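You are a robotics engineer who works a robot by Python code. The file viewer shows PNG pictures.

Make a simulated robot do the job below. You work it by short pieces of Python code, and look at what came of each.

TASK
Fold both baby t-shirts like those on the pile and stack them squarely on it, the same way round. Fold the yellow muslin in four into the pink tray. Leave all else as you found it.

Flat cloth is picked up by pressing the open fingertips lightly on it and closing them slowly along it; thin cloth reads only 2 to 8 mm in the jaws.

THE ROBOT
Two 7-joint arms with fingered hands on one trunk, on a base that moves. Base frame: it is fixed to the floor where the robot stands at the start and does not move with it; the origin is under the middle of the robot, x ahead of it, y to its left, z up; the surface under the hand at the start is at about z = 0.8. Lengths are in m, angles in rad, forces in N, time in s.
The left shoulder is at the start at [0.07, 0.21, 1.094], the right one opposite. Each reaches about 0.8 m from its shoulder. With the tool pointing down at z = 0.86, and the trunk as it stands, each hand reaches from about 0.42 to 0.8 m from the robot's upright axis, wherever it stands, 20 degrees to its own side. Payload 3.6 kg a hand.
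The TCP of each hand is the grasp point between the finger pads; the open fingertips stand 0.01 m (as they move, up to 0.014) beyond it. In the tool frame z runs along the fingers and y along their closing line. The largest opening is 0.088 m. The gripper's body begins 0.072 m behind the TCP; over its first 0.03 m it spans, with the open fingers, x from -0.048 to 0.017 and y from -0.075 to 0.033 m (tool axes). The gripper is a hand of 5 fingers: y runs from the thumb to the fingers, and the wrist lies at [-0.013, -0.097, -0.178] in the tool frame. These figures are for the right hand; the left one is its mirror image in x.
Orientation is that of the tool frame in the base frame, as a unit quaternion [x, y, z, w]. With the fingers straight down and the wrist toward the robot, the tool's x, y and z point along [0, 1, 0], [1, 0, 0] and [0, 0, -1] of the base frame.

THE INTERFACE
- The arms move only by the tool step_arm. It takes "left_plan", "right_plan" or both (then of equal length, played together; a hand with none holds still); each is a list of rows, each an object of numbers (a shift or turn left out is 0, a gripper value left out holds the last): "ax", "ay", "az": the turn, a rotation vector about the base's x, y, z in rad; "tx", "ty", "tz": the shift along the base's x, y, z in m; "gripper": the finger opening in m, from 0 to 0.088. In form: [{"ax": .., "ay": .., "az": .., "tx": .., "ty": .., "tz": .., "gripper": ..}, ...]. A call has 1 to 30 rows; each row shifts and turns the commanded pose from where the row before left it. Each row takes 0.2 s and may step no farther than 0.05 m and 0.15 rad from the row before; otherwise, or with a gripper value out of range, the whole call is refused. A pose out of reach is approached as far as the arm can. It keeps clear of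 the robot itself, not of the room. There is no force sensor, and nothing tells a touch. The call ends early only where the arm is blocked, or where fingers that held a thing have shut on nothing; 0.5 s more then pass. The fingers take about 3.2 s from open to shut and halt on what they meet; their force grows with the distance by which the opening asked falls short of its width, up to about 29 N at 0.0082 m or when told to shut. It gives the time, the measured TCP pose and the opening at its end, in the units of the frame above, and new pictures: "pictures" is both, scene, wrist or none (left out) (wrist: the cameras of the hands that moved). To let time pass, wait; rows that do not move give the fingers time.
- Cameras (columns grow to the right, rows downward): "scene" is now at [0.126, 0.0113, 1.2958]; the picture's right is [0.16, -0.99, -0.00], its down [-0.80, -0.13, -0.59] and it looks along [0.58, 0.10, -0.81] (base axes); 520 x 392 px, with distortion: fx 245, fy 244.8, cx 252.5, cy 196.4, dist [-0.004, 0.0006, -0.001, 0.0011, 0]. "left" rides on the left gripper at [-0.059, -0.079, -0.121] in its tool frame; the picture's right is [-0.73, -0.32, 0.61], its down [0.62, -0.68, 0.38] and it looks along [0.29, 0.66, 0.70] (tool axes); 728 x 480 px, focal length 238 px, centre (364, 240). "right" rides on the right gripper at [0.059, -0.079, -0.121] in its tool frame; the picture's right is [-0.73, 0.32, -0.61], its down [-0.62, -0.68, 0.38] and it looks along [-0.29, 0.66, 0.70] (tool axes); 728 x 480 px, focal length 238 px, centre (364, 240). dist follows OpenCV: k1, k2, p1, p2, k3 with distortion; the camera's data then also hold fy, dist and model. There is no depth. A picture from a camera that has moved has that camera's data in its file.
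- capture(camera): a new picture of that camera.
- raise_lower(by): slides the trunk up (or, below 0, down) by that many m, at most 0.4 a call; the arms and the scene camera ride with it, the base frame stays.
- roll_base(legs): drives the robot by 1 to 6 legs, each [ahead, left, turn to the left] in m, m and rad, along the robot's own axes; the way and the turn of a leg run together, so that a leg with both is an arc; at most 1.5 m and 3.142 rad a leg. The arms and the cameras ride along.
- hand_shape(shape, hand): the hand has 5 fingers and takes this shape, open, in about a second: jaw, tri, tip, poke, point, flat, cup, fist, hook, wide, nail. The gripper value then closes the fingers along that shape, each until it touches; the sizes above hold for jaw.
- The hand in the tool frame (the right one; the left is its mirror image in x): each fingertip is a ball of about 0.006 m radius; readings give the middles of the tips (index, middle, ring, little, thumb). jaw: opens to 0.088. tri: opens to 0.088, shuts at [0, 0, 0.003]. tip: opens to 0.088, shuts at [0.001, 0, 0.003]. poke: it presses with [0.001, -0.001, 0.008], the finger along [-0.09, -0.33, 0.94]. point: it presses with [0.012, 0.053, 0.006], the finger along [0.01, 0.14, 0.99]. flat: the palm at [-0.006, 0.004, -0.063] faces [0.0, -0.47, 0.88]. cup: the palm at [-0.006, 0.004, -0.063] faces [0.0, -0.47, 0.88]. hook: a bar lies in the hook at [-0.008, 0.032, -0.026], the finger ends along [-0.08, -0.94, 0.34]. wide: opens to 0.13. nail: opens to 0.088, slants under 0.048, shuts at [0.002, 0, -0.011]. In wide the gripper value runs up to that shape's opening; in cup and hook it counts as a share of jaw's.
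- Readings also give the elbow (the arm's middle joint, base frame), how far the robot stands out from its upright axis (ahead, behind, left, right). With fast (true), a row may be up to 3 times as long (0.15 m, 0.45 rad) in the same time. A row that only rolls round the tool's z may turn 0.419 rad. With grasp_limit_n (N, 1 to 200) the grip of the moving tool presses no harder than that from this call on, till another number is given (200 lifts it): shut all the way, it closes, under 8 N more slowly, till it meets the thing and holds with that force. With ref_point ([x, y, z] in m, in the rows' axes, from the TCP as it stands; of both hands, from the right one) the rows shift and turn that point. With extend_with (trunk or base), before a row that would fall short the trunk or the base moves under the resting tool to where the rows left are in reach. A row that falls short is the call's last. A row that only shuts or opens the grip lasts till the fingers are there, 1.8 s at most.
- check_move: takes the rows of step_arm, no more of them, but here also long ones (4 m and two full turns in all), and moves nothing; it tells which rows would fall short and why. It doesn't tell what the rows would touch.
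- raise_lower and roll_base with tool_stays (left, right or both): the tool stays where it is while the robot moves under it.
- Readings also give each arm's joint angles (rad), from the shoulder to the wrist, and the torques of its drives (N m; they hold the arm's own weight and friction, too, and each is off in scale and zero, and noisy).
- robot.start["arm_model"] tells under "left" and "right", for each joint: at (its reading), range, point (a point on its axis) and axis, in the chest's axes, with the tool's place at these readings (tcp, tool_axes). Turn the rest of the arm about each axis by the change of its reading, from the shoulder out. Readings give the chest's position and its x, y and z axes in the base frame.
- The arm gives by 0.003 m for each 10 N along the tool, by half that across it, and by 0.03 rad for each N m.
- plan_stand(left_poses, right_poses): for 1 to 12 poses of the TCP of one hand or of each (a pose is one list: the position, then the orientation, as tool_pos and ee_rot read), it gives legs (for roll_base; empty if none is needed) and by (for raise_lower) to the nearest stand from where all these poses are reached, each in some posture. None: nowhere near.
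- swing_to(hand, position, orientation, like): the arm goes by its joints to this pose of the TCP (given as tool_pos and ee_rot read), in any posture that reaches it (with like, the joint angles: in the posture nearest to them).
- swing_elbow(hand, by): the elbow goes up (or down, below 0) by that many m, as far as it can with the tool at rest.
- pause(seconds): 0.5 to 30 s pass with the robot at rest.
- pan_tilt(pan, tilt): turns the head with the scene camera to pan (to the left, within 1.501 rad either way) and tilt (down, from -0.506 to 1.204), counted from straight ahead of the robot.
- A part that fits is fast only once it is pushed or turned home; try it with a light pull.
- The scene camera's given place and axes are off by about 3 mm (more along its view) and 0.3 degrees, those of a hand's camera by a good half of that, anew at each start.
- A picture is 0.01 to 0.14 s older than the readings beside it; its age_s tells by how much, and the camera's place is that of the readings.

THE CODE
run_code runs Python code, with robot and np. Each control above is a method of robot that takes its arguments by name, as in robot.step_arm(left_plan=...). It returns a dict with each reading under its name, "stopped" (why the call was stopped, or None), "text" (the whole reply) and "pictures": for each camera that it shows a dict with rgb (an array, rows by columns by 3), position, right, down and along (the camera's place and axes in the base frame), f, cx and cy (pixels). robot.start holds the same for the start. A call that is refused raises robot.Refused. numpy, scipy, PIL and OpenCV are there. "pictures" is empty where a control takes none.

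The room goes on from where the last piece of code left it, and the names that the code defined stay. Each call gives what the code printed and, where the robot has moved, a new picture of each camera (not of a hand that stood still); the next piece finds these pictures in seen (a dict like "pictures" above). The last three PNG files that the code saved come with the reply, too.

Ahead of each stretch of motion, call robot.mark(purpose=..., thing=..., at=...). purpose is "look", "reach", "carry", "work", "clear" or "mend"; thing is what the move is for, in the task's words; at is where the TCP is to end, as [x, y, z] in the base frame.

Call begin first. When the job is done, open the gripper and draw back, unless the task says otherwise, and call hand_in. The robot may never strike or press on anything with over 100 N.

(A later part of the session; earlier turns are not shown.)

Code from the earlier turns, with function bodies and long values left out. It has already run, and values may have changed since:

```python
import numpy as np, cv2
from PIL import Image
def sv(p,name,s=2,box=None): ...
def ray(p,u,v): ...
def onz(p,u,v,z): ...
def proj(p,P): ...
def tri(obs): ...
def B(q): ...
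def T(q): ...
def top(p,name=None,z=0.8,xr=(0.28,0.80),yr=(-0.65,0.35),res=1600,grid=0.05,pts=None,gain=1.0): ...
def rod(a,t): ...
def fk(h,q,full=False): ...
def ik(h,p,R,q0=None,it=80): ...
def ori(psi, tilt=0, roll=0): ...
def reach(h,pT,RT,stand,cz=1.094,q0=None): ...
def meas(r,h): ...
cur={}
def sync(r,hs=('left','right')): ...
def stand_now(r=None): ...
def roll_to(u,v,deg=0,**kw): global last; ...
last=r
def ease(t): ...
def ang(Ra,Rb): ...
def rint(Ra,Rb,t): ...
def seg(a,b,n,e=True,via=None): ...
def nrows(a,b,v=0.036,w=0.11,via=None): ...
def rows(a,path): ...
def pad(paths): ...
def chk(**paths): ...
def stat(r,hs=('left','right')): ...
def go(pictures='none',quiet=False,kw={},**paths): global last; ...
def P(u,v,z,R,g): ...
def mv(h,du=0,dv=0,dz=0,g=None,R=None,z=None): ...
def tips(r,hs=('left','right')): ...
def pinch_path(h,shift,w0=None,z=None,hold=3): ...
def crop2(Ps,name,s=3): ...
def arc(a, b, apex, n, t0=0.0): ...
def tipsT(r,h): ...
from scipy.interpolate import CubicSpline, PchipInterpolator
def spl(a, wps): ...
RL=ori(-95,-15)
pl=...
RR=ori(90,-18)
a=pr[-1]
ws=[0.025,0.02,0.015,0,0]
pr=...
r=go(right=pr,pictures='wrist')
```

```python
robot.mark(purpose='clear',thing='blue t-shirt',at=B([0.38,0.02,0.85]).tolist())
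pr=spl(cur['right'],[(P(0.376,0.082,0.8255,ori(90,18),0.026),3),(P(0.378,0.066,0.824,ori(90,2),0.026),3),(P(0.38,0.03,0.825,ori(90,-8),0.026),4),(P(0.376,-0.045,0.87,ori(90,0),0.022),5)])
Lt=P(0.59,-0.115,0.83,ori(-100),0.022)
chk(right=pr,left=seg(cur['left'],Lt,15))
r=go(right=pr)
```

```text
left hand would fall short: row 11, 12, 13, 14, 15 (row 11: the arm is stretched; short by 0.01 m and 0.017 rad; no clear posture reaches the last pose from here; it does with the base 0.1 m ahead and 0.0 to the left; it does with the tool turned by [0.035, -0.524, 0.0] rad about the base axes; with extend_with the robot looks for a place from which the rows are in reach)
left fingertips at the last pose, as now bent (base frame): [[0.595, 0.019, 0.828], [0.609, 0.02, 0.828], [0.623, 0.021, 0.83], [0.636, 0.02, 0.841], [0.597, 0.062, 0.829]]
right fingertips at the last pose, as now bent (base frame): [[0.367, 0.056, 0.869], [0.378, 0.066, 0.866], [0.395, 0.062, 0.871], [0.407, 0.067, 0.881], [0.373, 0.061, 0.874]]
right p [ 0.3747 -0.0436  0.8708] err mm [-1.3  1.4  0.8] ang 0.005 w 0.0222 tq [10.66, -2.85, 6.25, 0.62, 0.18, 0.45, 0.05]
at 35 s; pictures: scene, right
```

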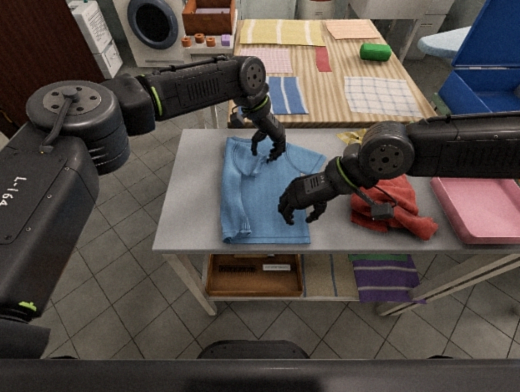

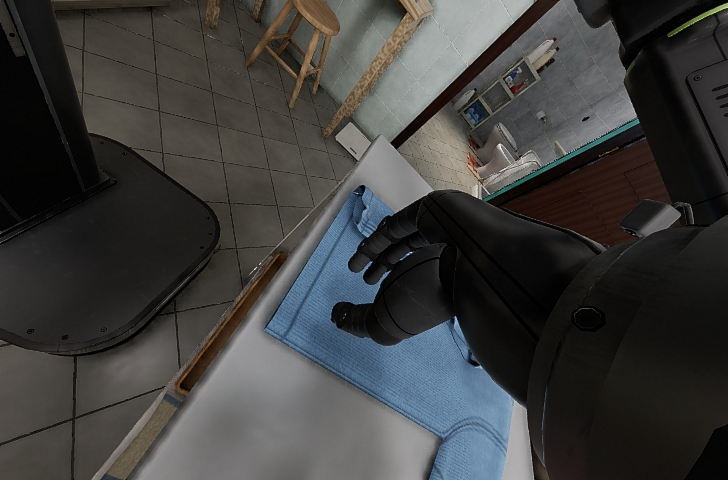

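```python
def cap(c):
    r=robot.capture(camera=c); return r['pictures'][c]
pL=cap('left')
top(seen['scene'],'a.png',z=0.805,xr=(0.3,0.76),yr=(-0.2,0.2),res=2200);top(pL,'b.png',z=0.805,xr=(0.3,0.76),yr=(-0.2,0.2),res=2200);top(seen['right'],'c.png',z=0.805,xr=(0.3,0.76),yr=(-0.2,0.2),res=2200)
for st in [(0,0.05,0),(0.0,-0.05,0),(0.02,-0.06,0),(0.03,-0.08,0)]:
    print(st,[round(reach('left',[0.59,-0.115,0.81],ori(p),st,q0=last['left_joint angles'])[1],4) for p in(-80,-90,-100,-110)])
# base outline on the floor
for uv in [(205,200),(220,235),(180,290),(100,350),(45,350),(100,135)]: print(T(onz(seen['right'],*uv,0.2)).round(3),T(onz(seen['right'],*uv,0.12)).round(3))
```

```text
(0, 0.05, 0) [np.float64(0.0002), np.float64(0.0114), np.float64(0.0321), np.float64(0.0446)]
(0.0, -0.05, 0) [np.float64(0.0), np.float64(0.0), np.float64(0.0001), np.float64(0.0051)]
(0.02, -0.06, 0) [np.float64(0.0), np.float64(0.0003), np.float64(0.0001), np.float64(0.0001)]
(0.03, -0.08, 0) [np.float64(0.0), np.float64(0.0), np.float64(0.0), np.float64(0.0002)]
[0.092 0.301 0.2  ] [0.069 0.344 0.12 ]
[0.198 0.234 0.2  ] [0.186 0.27  0.12 ]
[0.23  0.045 0.2  ] [0.221 0.062 0.12 ]
[ 0.203 -0.131  0.2  ] [ 0.191 -0.131  0.12 ]
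[ 0.134 -0.165  0.2  ] [ 0.115 -0.169  0.12 ]
[-0.2    0.272  0.2  ] [-0.252  0.312  0.12 ]
at 35 s; pictures: a.png, b.png, c.png
```

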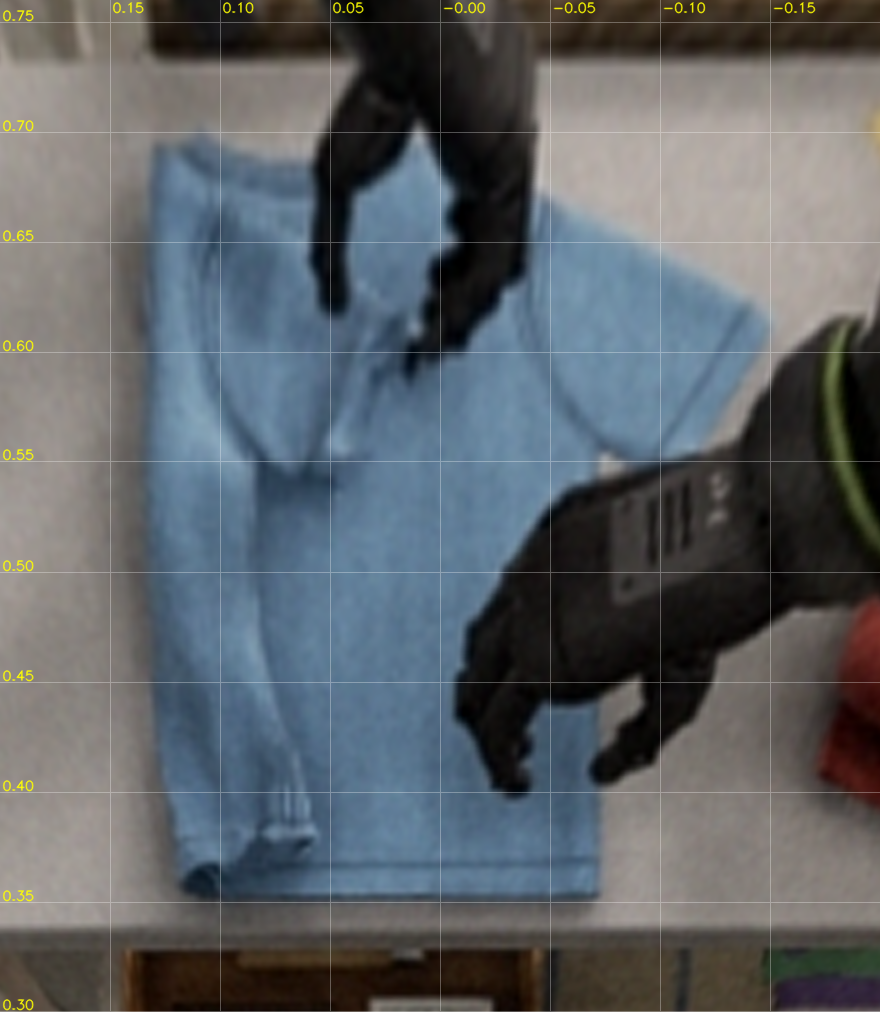

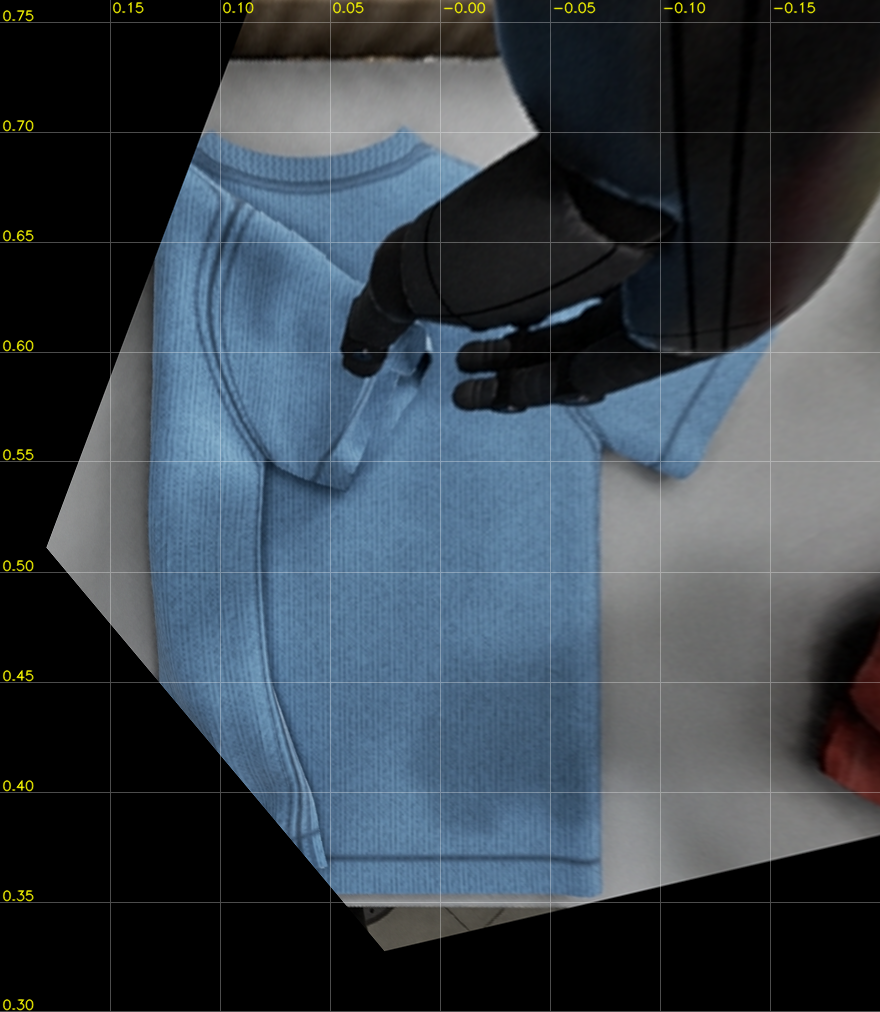

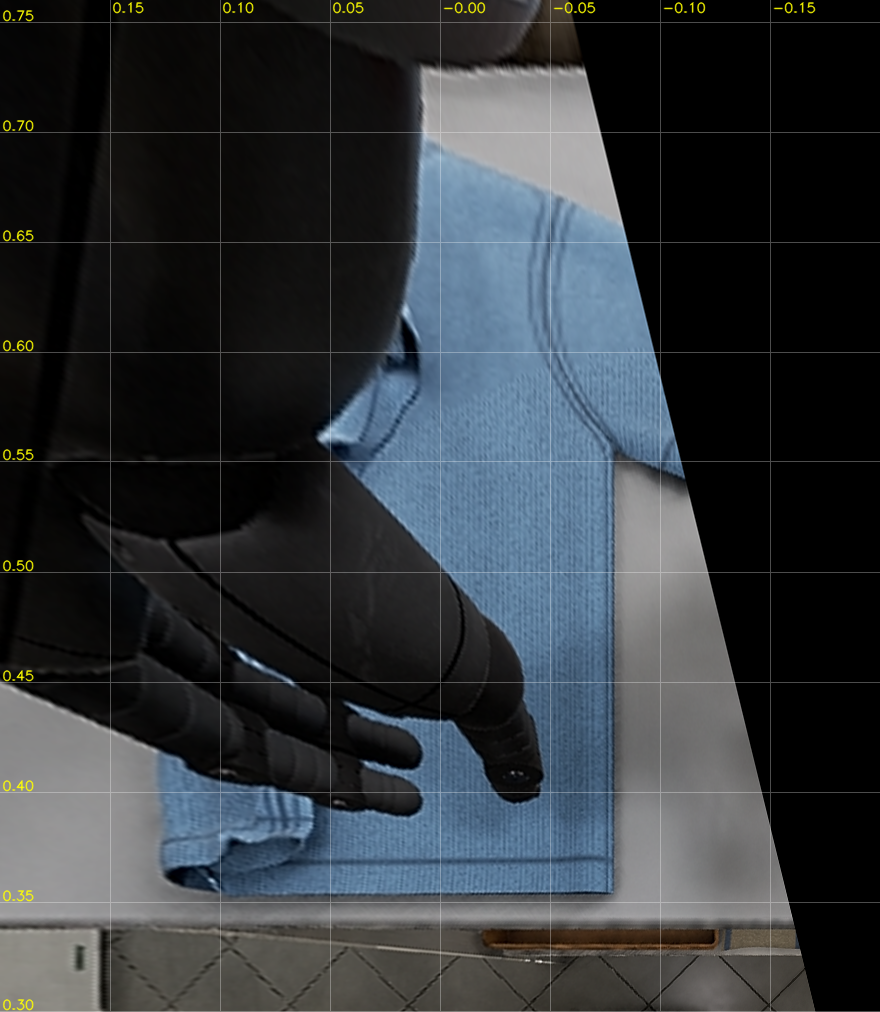

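```python
W=0.024
Lg=P(0.5865,-0.116,0.822,ori(-103),W); Rg=P(0.367,-0.054,0.822,ori(90),W)
robot.mark(purpose='reach',thing='blue t-shirt, right cuff and hem corner',at=B(Lg[0]).tolist())
r=roll_to(0.02,-0.06,0,tool_stays='right'); stat(r)
pl=seg(cur['left'],Lg,5); pr=seg(cur['right'],Rg,5)
chk(left=pl,right=pr)
r=go(left=pl,right=pr,pictures='both')
def tview(r,h,name,c,z=0.805,half=0.06,res=6000):
    return top(r['pictures'][h],name,z=z,xr=(c[0]-half,c[0]+half),yr=(c[1]-half,c[1]+half),res=res,grid=0.01,pts=tipsT(r,h))
Image.fromarray(np.hstack([tview(r,'left',None,Lg[0]),tview(r,'right',None,Rg[0])])).save('a.png')
```

```text
stand [ 0.0151 -0.0622 -0.2865] None
left p [ 0.5899 -0.0894  0.8511] err mm [0. 0. 0.] ang 0.000 w 0.0319 tq [16.56, 0.15, 5.07, -0.44, 0.23, 0.05, 0.01]
right p [ 0.375  -0.0417  0.8716] err mm [0. 0. 0.] ang 0.000 w 0.0222 tq [11.95, -0.61, 6.56, -0.04, 0.11, 0.58, 0.03]
every row is in reach
left fingertips at the last pose, as now bent (base frame): [[0.592, 0.015, 0.819], [0.606, 0.016, 0.819], [0.62, 0.016, 0.821], [0.633, 0.015, 0.832], [0.596, 0.059, 0.82]]
right fingertips at the last pose, as now bent (base frame): [[0.36, 0.056, 0.819], [0.373, 0.059, 0.819], [0.386, 0.064, 0.822], [0.399, 0.068, 0.832], [0.373, 0.023, 0.819]]
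left p [ 0.5864 -0.1159  0.8221] err mm [-0.1  0.1  0.1] ang 0.003 w 0.0244 tq [16.29, 0.21, 4.78, 1.22, 0.41, 0.1, 0.03]
right p [ 0.3671 -0.0544  0.8217] err mm [ 0.1 -0.4 -0.3] ang 0.004 w 0.0242 tq [12.38, -0.63, 6.09, 1.2, 0.06, 0.49, 0.03]
at 39 s; pictures: scene, right, left, a.png
```

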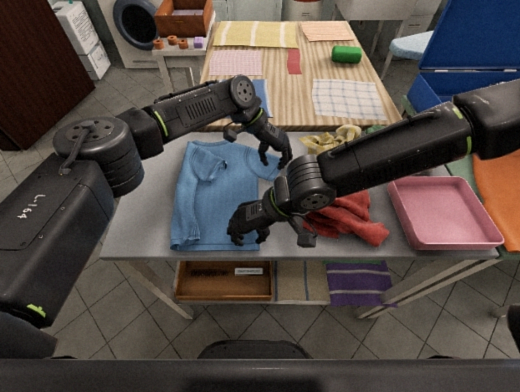

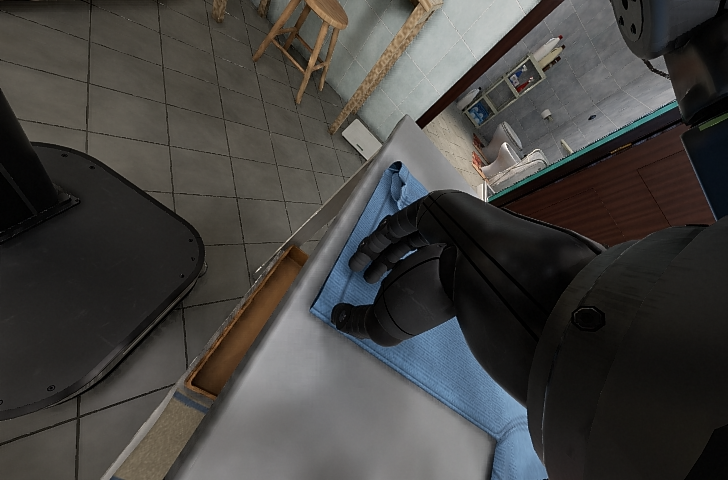

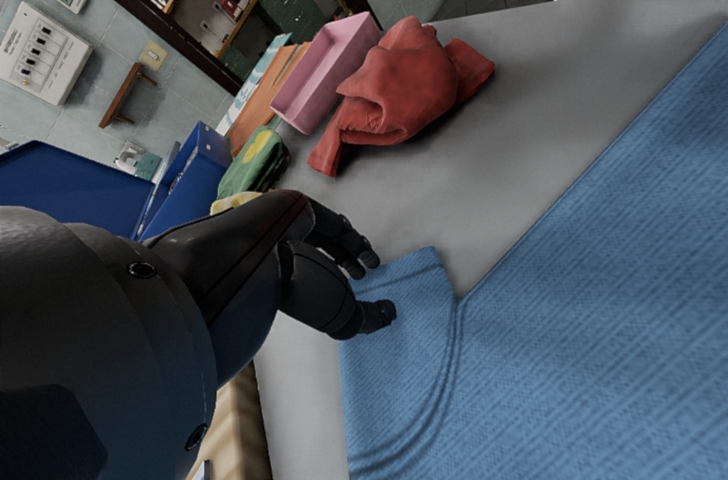

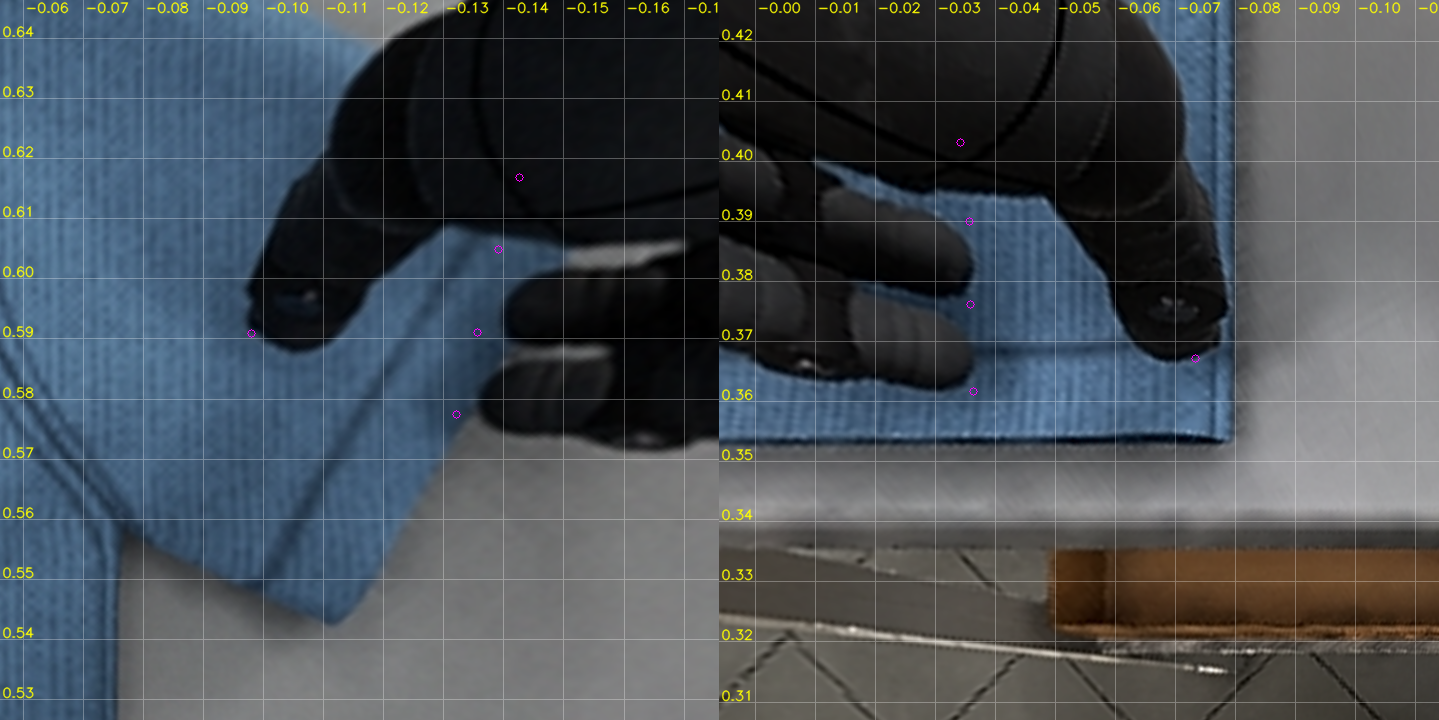

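```python
def pinch2(h,static,extra=0.0,hold=3,dz=0.0):
    # close from the present opening; static: 'thumb','fingers' or None stays put on the cloth
    p0,R,w0=cur[h]; y=R[:,1].copy(); y[2]=0; y/=np.linalg.norm(y)
    n=max(1,int(round(w0/0.0052))); out=[]
    tot={'thumb':-(w0/2+0.006),'fingers':(w0/2-0.002),None:0}[static]+extra
    for i in range(1,n+1):
        w=w0*(1-i/n)
        out.append((p0+y*tot*min(1,i/(n+(1 if static=='thumb' else 0)))+[0,0,dz*i/n],R,w if w>0.0125 else 0.0))
    return out+[(p0+y*tot+[0,0,dz],R,0.0)]*hold
def seq(**fs):
    pass
ZG=0.8093
go(left=seg(cur['left'],mv('left',0,-0.002,z=ZG),4),right=seg(cur['right'],mv('right',0,-0.004,z=ZG),4))
r=go(left=pinch2('left','thumb'),right=pinch2('right','fingers'),pictures='wrist'); tips(r); A=r['pictures']
robot.mark(purpose='work',thing='blue t-shirt, fold right side in',at=B([0.59,0.06,0.83]).tolist())
r=go(left=seg(cur['left'],mv('left',0,0.008,0.028),4),right=seg(cur['right'],mv('right',0,0.005,0.012),4),pictures='wrist'); tips(r)
crop2([(A,'left'),(A,'right')],'a.png'); crop2([(r['pictures'],'left'),(r['pictures'],'right')],'b.png')
top(cap('scene'),'c.png',z=0.805,xr=(0.3,0.76),yr=(-0.2,0.2),res=2200);
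```

```text
left p [ 0.5864 -0.118   0.811 ] err mm [-0.1 -0.   1.7] ang 0.002 w 0.0244 tq [14.21, -0.85, 3.81, 0.68, 0.14, -0.04, -0.03]
right p [ 0.367  -0.0572  0.8111] err mm [0.  0.8 1.8] ang 0.005 w 0.0244 tq [10.63, -0.87, 4.4, 0.93, 0.06, 0.01, -0.02]
left p [ 0.5907 -0.1006  0.8107] err mm [ 0.2 -0.1  1.4] ang 0.004 w 0.0015 tq [14.57, 0.01, 3.01, 0.34, -0.08, -0.21, 0.01]
right p [ 0.3672 -0.0477  0.8108] err mm [0.2 0.3 1.5] ang 0.005 w 0.0048 tq [11.15, -1.16, 4.77, 1.44, 0.06, -0.05, 0.06]
  left [[-0.0056, 0.0079, 0.0033], [0.011, 0.0074, 0.0033], [0.023, 0.0018, 0.0007], [0.0363, 0.0034, -0.0105], [-0.0006, 0.0026, -0.0027]]
  right [[0.0055, 0.008, 0.0038], [-0.0085, 0.0096, 0.0032], [-0.0232, 0.0036, -0.0001], [-0.0356, 0.0051, -0.0096], [0.0003, 0.0058, -0.0031]]
STOPPED stopped in row 4 (right hand): the held thing left the tool; the commanded pose is now the measured one
left p [ 0.5905 -0.0925  0.8371] err mm [-0.1 -0.1 -0.2] ang 0.002 w 0.0 tq [17.0, 0.07, 5.18, 1.13, 0.41, 0.03, 0.06]
right p [ 0.3671 -0.0433  0.8212] err mm [ 0.1 -0.3 -0.1] ang 0.004 w 0.0 tq [13.05, -0.46, 6.14, 0.73, 0.1, 0.56, -0.01]
Traceback (most recent call last):
  File "code22", line 17, in <module>
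    r=go(left=seg(cur['left'],mv('left',0,0.008,0.028),4),right=seg(cur['right'],mv('right',0,0.005,0.012),4),pictures='wrist'); tips(r)
  File "code6", line 44, in go
    print('STOPPED',r['stopped']); stat(r,paths.keys()); sync(r,paths.keys()); raise RuntimeError('stopped: '+r['text'][:600])
                                                                               ^^^^^^^^^^^^^^^^^^^^^^^^^^^^^^^^^^^^^^^^^^^^^^^
RuntimeError: stopped: time: 44.0
left_tool_pos: [0.5946, 0.0606, 0.8371]
left_ee_rot: [1.0, 0.015, 0.0, 0.001]
left_grip_width: 0.0
left_shape: jaw
left_fingertips: [[-0.0065, 0.0071, 0.0043], [0.0097, 0.0078, 0.0035], [0.0232, 0.0003, 0.0007], [0.0362, 0.0008, -0.0104], [0.001, 0.0023, -0.0011]]
left_joint angles: [1.428, 0.173, -1.574, 0.909, 2.079, -1.175, -1.211]
left_joint torques: [17.0, 0.07, 5.18, 1.13, 0.41, 0.03, 0.06]
left_elbow: [0.332, 0.267, 1.051]
right_tool_pos: [0.3661, 0.0514, 0.8212]
right_ee_rot: [-0.13, 0.992, -0.001, 0.0]
right_grip_width: 0.0
right_shape: jaw
right_fingertips: [[0.0061, -0.00
at 44 s; pictures: scene, right, left
```

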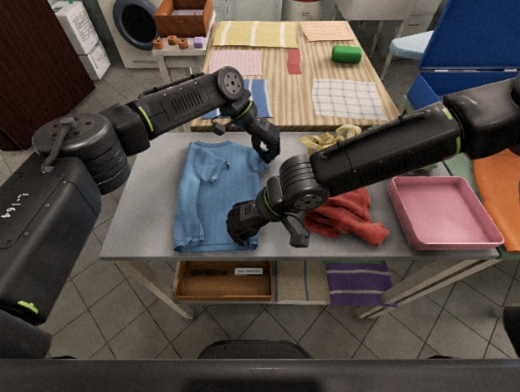

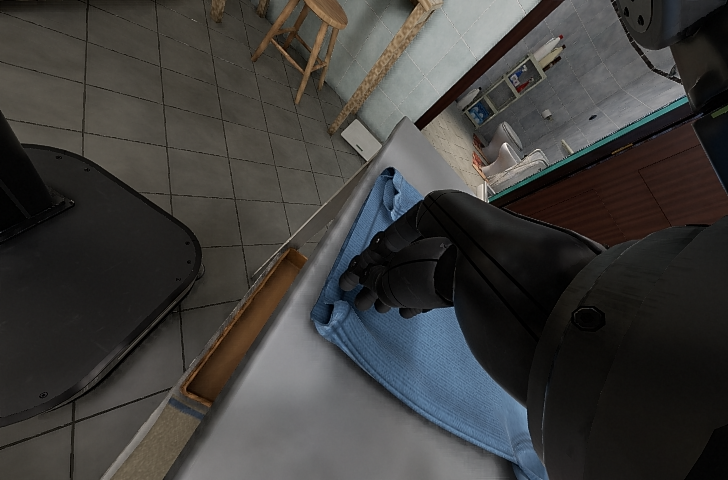

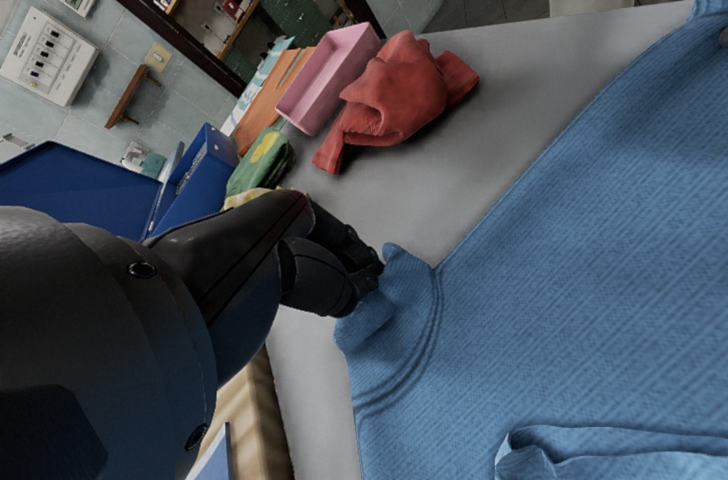

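```python
tips(last)
crop2([(A,'left'),(A,'right')],'a.png'); crop2([(seen,'left'),(seen,'right')],'b.png')
top(seen['scene'],'c.png',z=0.805,xr=(0.3,0.76),yr=(-0.2,0.2),res=2200);
```

```text
left [[-0.0065, 0.0071, 0.0043], [0.0097, 0.0078, 0.0035], [0.0232, 0.0003, 0.0007], [0.0362, 0.0008, -0.0104], [0.001, 0.0023, -0.0011]]
  right [[0.0061, -0.001, 0.0023], [-0.0088, -0.0054, 0.0], [-0.0228, -0.0012, -0.0003], [-0.036, -0.0003, -0.0103], [-0.0019, 0.0144, -0.0044]]
at 44 s; pictures: a.png, b.png, c.png
```

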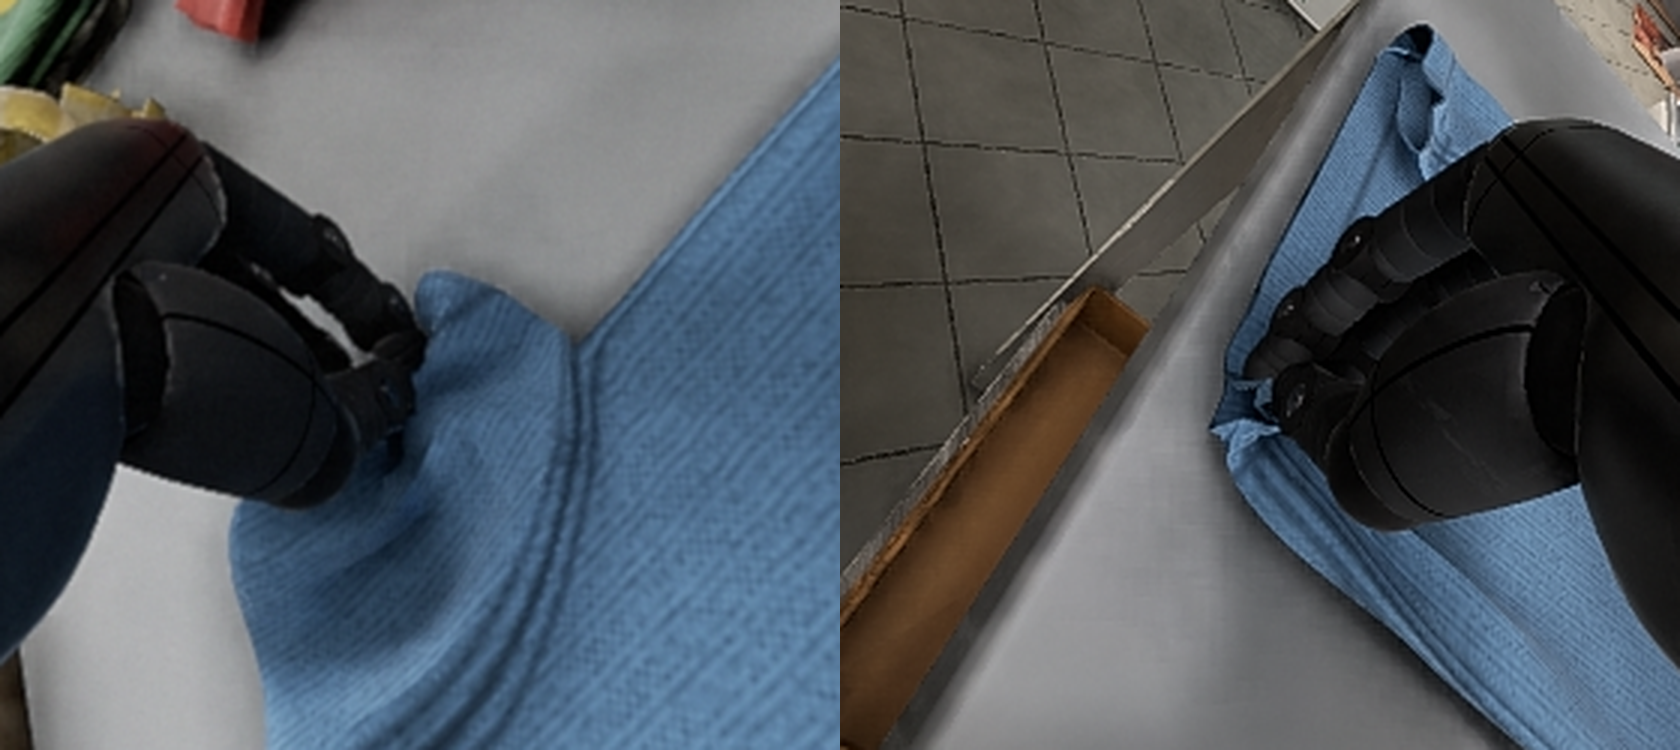

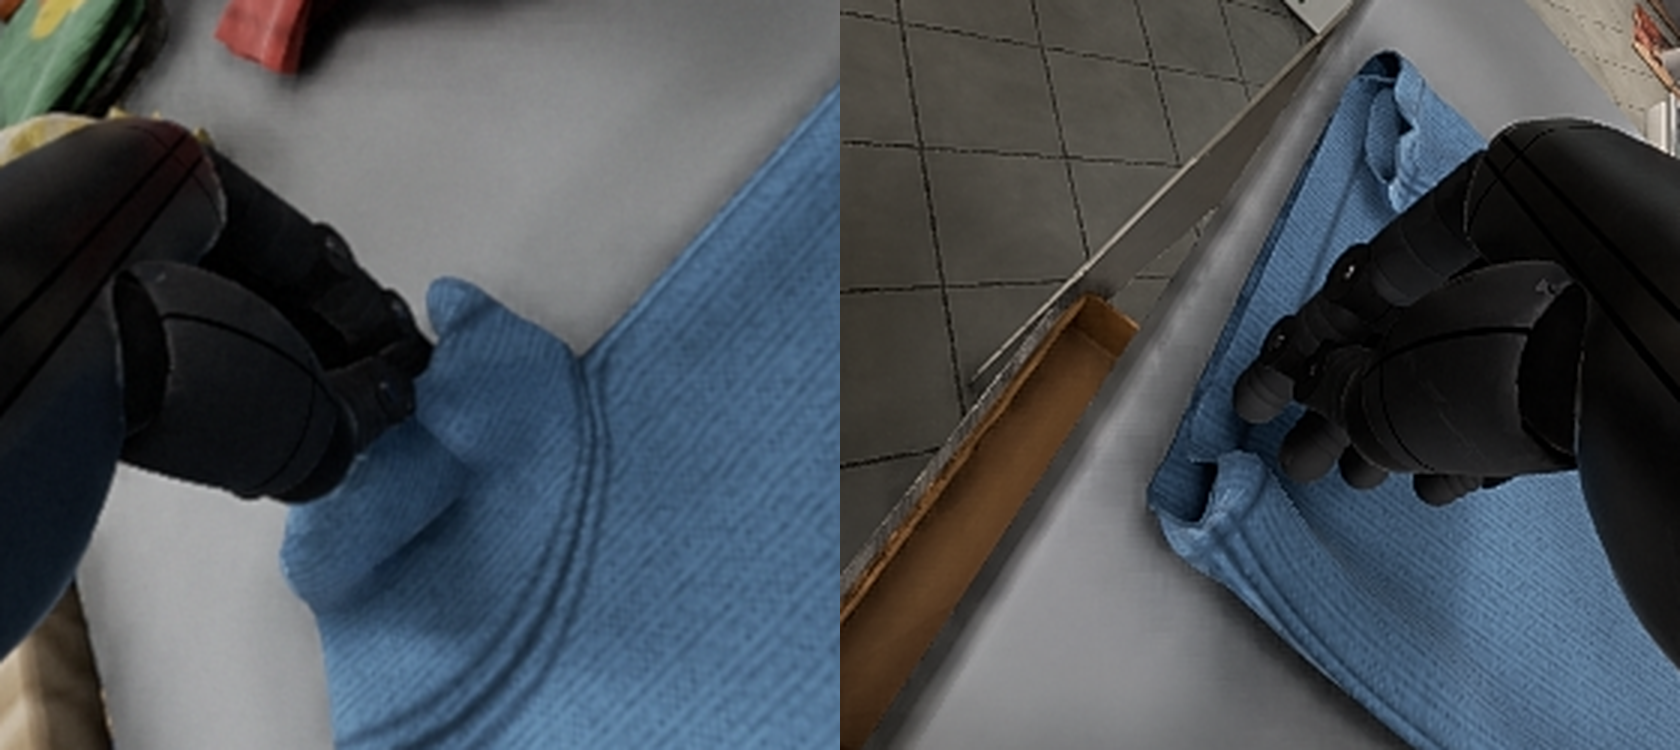

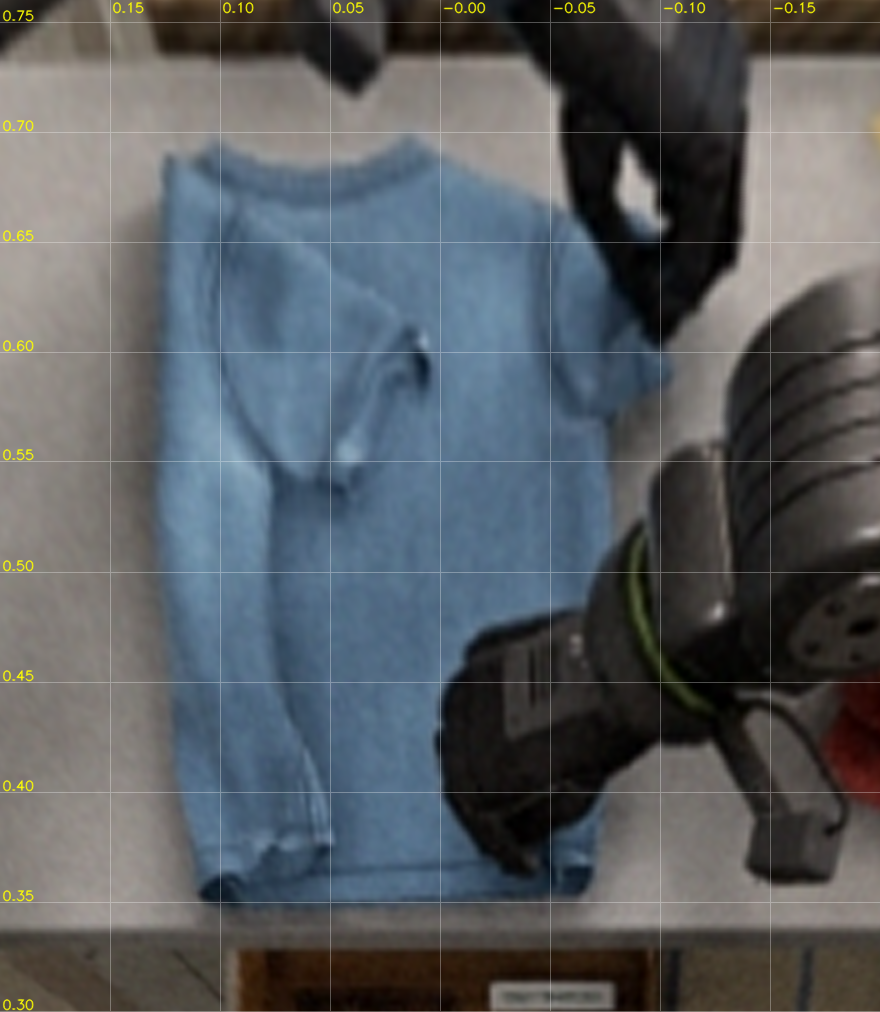

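```python
robot.mark(purpose='mend',thing='blue t-shirt, right hem corner',at=B([0.371,-0.047,0.811]).tolist())
RR=ori(90)
pr=spl(cur['right'],[(P(0.368,-0.048,0.829,RR,0.026),4),(P(0.371,-0.056,0.826,RR,0.026),3),(P(0.371,-0.056,0.8098,RR,0.026),4)])
r=go(right=pr,kw=dict(grasp_limit_n=10),pictures='wrist'); A=r['pictures']
r=go(right=pinch2('right','fingers',hold=4),pictures='wrist'); tips(r); A2=r['pictures']
r=go(right=seg(cur['right'],mv('right',0,0.004,0.012),4),pictures='wrist'); tips(r)
crop2([(A,'right'),(A2,'right')],'a.png'); crop2([(r['pictures'],'right')],'b.png',4)
```

```text
right p [ 0.3706 -0.0561  0.8115] err mm [-0.4 -0.1  1.7] ang 0.005 w 0.0249 tq [10.81, -0.92, 4.56, 1.5, 0.13, -0.03, 0.02]
right p [ 0.3702 -0.0453  0.8109] err mm [-0.8 -0.3  1.1] ang 0.004 w 0.0095 tq [11.3, -1.19, 5.2, 1.23, 0.04, 0.28, 0.06]
  left [[-0.0039, -0.0048, -0.0012], [0.0066, 0.0132, 0.0054], [0.0234, -0.0015, 0.0011], [0.0362, 0.0008, -0.0104], [0.0019, 0.0089, -0.004]]
  right [[0.005, 0.0088, 0.0018], [-0.0095, 0.0088, 0.003], [-0.0233, 0.0057, -0.0002], [-0.0359, 0.0076, -0.0102], [0.0009, -0.0044, 0.0]]
right p [ 0.3703 -0.0411  0.8217] err mm [-0.7 -0.1 -0.1] ang 0.004 w 0.0088 tq [12.29, -0.77, 6.17, 0.94, 0.04, 0.52, 0.05]
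  left [[-0.0039, -0.0048, -0.0012], [0.0066, 0.0132, 0.0054], [0.0234, -0.0015, 0.0011], [0.0362, 0.0008, -0.0104], [0.0019, 0.0089, -0.004]]
  right [[0.0057, 0.0091, 0.0031], [-0.0084, 0.0083, 0.0027], [-0.0228, 0.0052, -0.0001], [-0.0359, 0.0064, -0.0103], [0.0009, -0.0044, 0.0]]
at 52 s; pictures: scene, right, a.png, b.png
```

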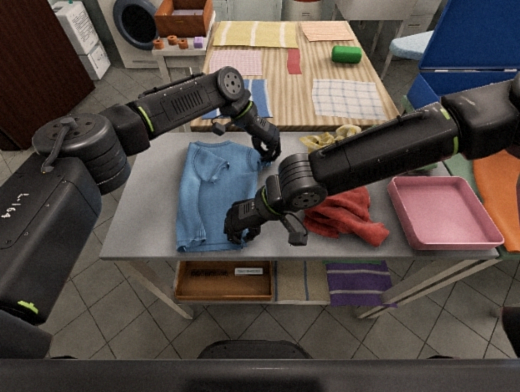

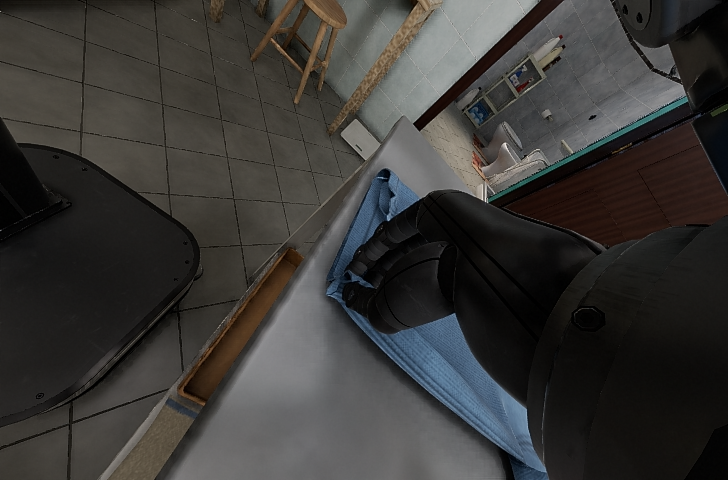

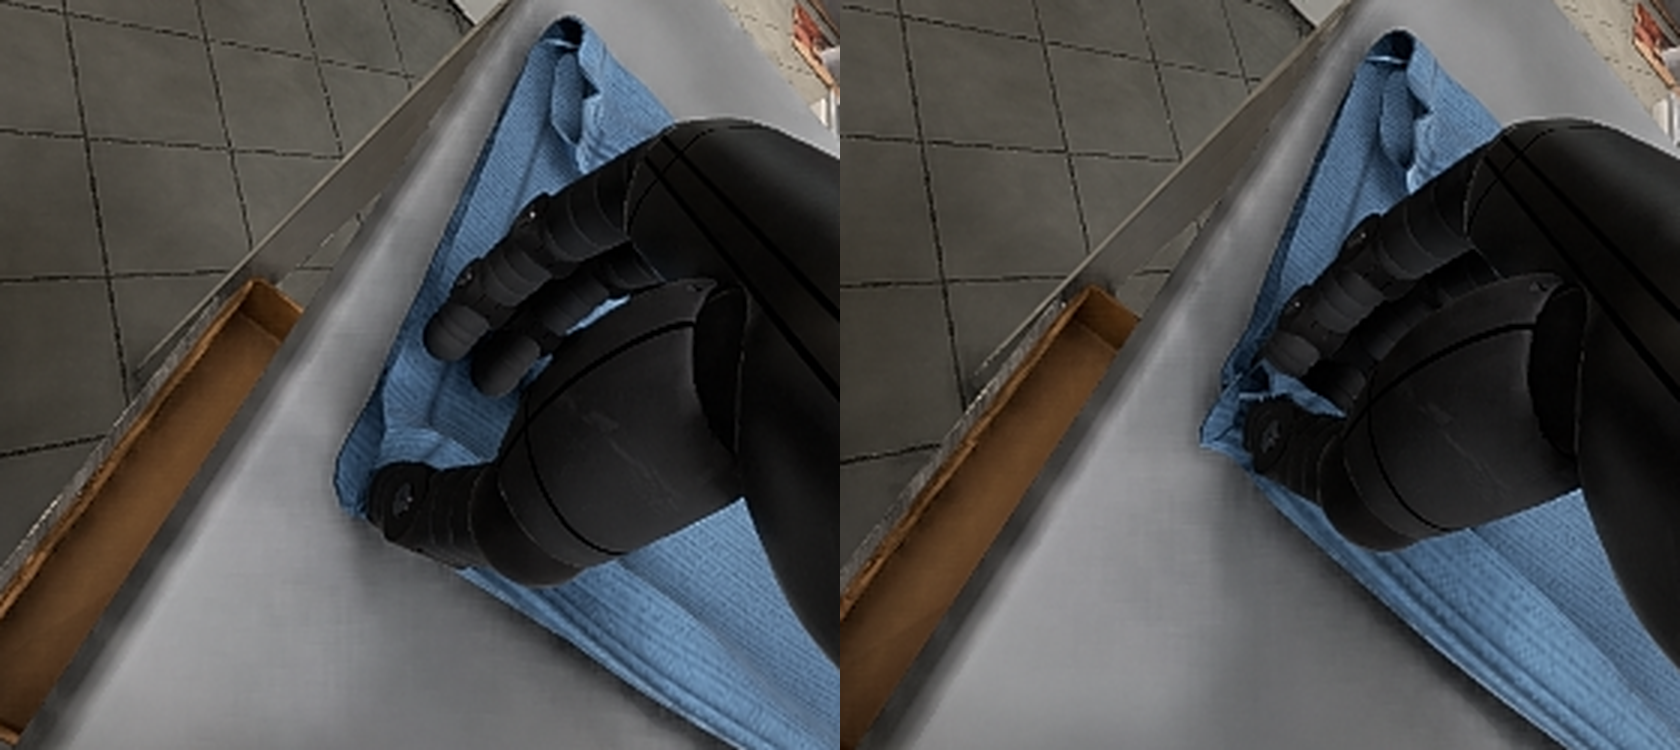

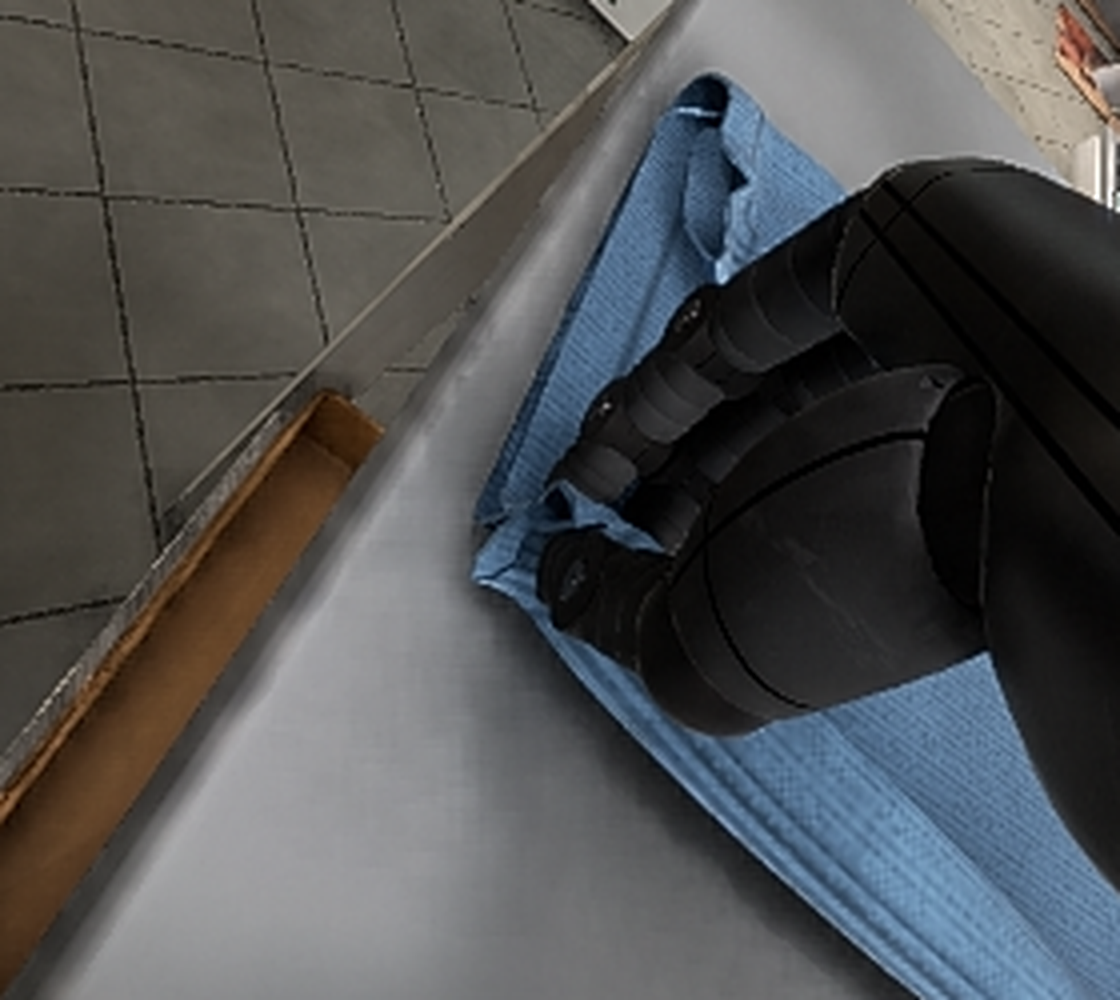

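```python
pL=cap('left'); sv(pL,'a.png',4,(240,150,560,480))
top(seen['scene'],'b.png',z=0.805,xr=(0.3,0.76),yr=(-0.2,0.2),res=2200);
print(last['left_grip_width'])
```

```text
0.0
at 52 s; pictures: a.png, b.png
```

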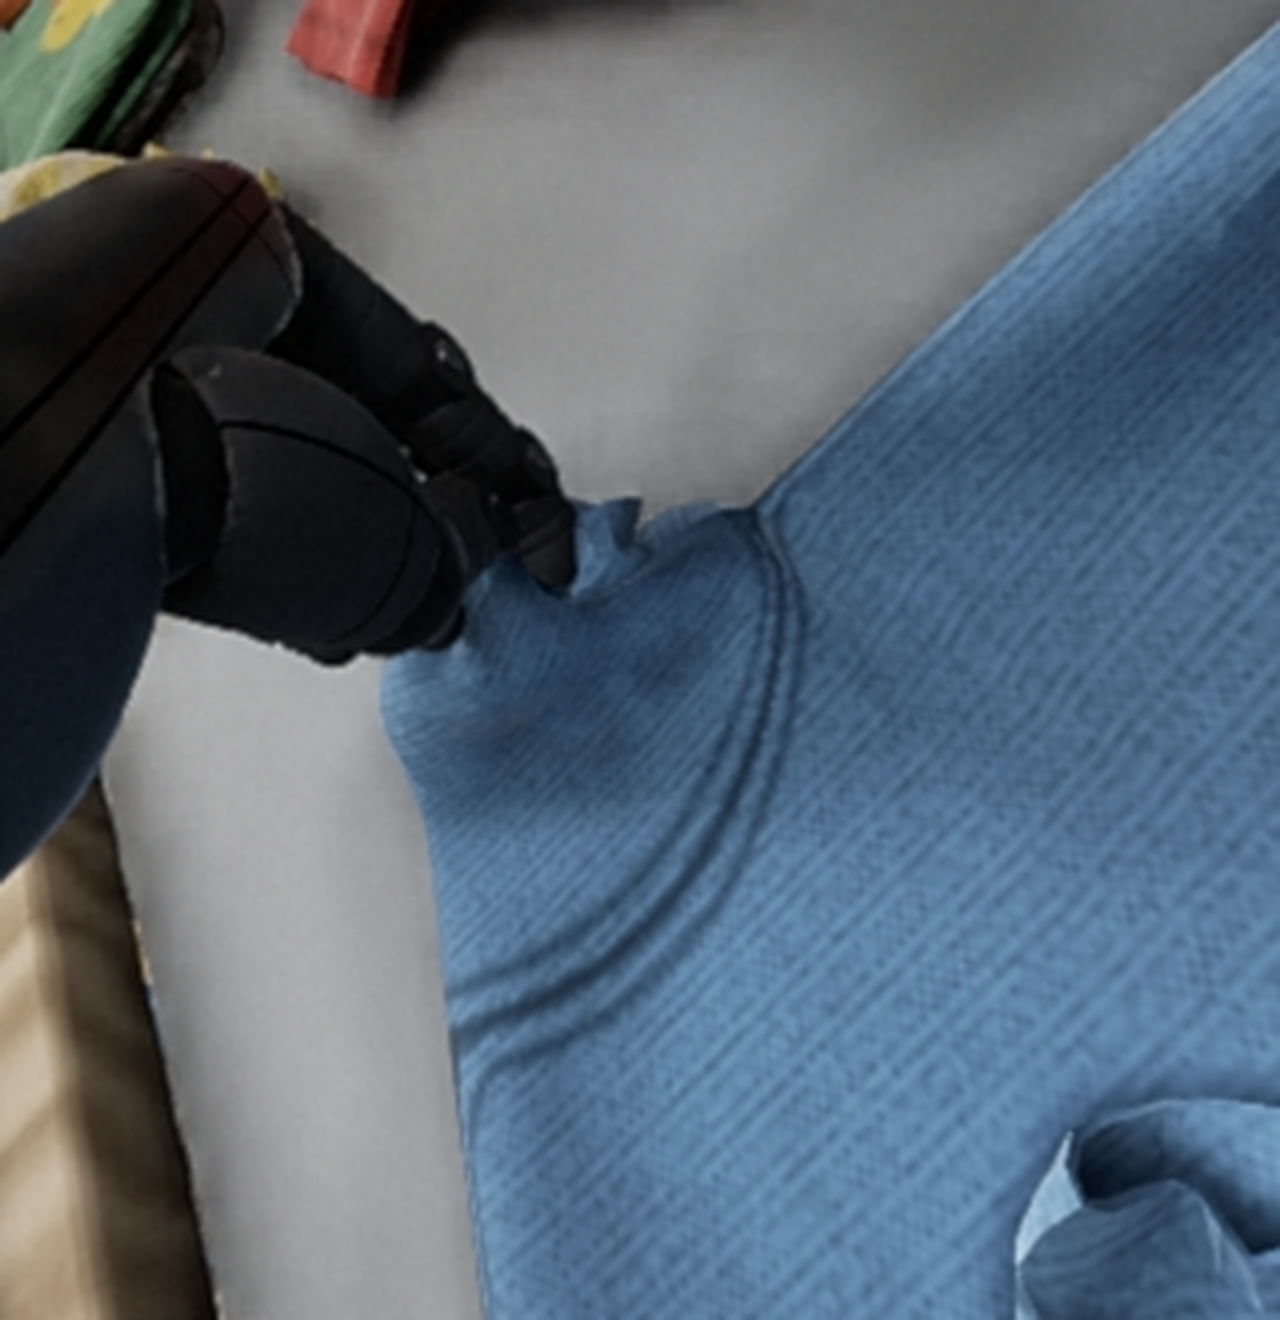

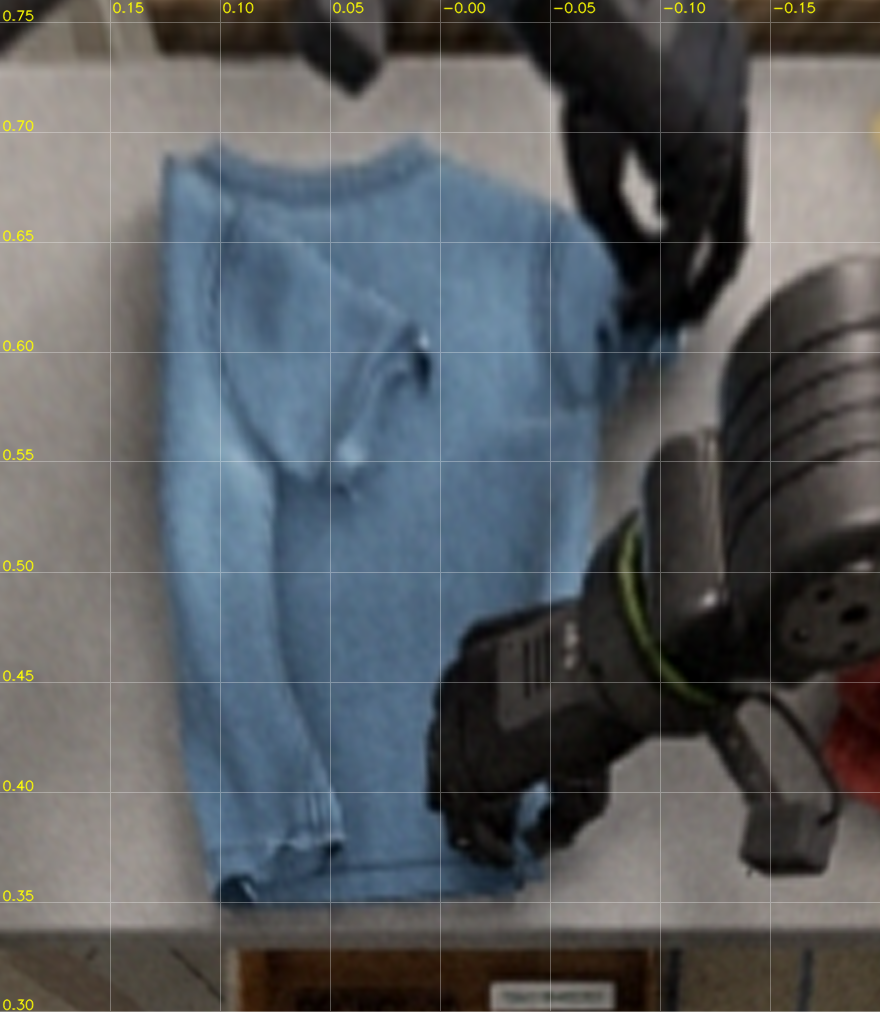

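```python
robot.mark(purpose='work',thing='blue t-shirt, fold right side in',at=B([0.59,0.058,0.83]).tolist())
Le=P(0.590,0.058,0.829,ori(-82,18),0); Re=P(0.370,-0.014,0.822,ori(90,-12),0)
pl=arc(cur['left'],Le,0.876,15,0.1); pr=arc(cur['right'],Re,0.834,15,0.1)
chk(left=pl,right=pr)
r=go(left=pl,right=pr,kw=dict(grasp_limit_n=10),pictures='both'); tips(r)
top(r['pictures']['scene'],'a.png',z=0.805,xr=(0.3,0.76),yr=(-0.2,0.2),res=2200);top(r['pictures']['right'],'b.png',z=0.805,xr=(0.3,0.76),yr=(-0.2,0.2),res=2200);
```

```text
every row is in reach
left fingertips at the last pose, as now bent (base frame): [[0.55, 0.209, 0.828], [0.567, 0.195, 0.827], [0.577, 0.215, 0.828], [0.588, 0.222, 0.839], [0.56, 0.201, 0.835]]
right fingertips at the last pose, as now bent (base frame): [[0.354, 0.086, 0.817], [0.368, 0.089, 0.817], [0.382, 0.09, 0.821], [0.394, 0.096, 0.83], [0.361, 0.076, 0.823]]
left p [0.5896 0.0577 0.8286] err mm [-0.4 -0.3 -0.4] ang 0.003 w 0.0 tq [14.65, 1.44, 5.96, 1.53, 0.45, 0.07, 0.09]
right p [ 0.3695 -0.0148  0.8217] err mm [-0.5 -0.8 -0.3] ang 0.004 w 0.0088 tq [13.02, 0.03, 6.14, 0.34, 0.03, 0.37, 0.04]
  left [[-0.0062, 0.0002, 0.0016], [0.0098, 0.0069, 0.0053], [0.0227, 0.0025, 0.0004], [0.0358, 0.0036, -0.0097], [0.0029, 0.0022, -0.0001]]
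  right [[0.0057, 0.0091, 0.0031], [-0.0084, 0.0083, 0.0027], [-0.0228, 0.0052, -0.0001], [-0.0359, 0.0064, -0.0103], [0.0009, -0.0044, 0.0]]
at 56 s; pictures: scene, right, left, a.png, b.png
```

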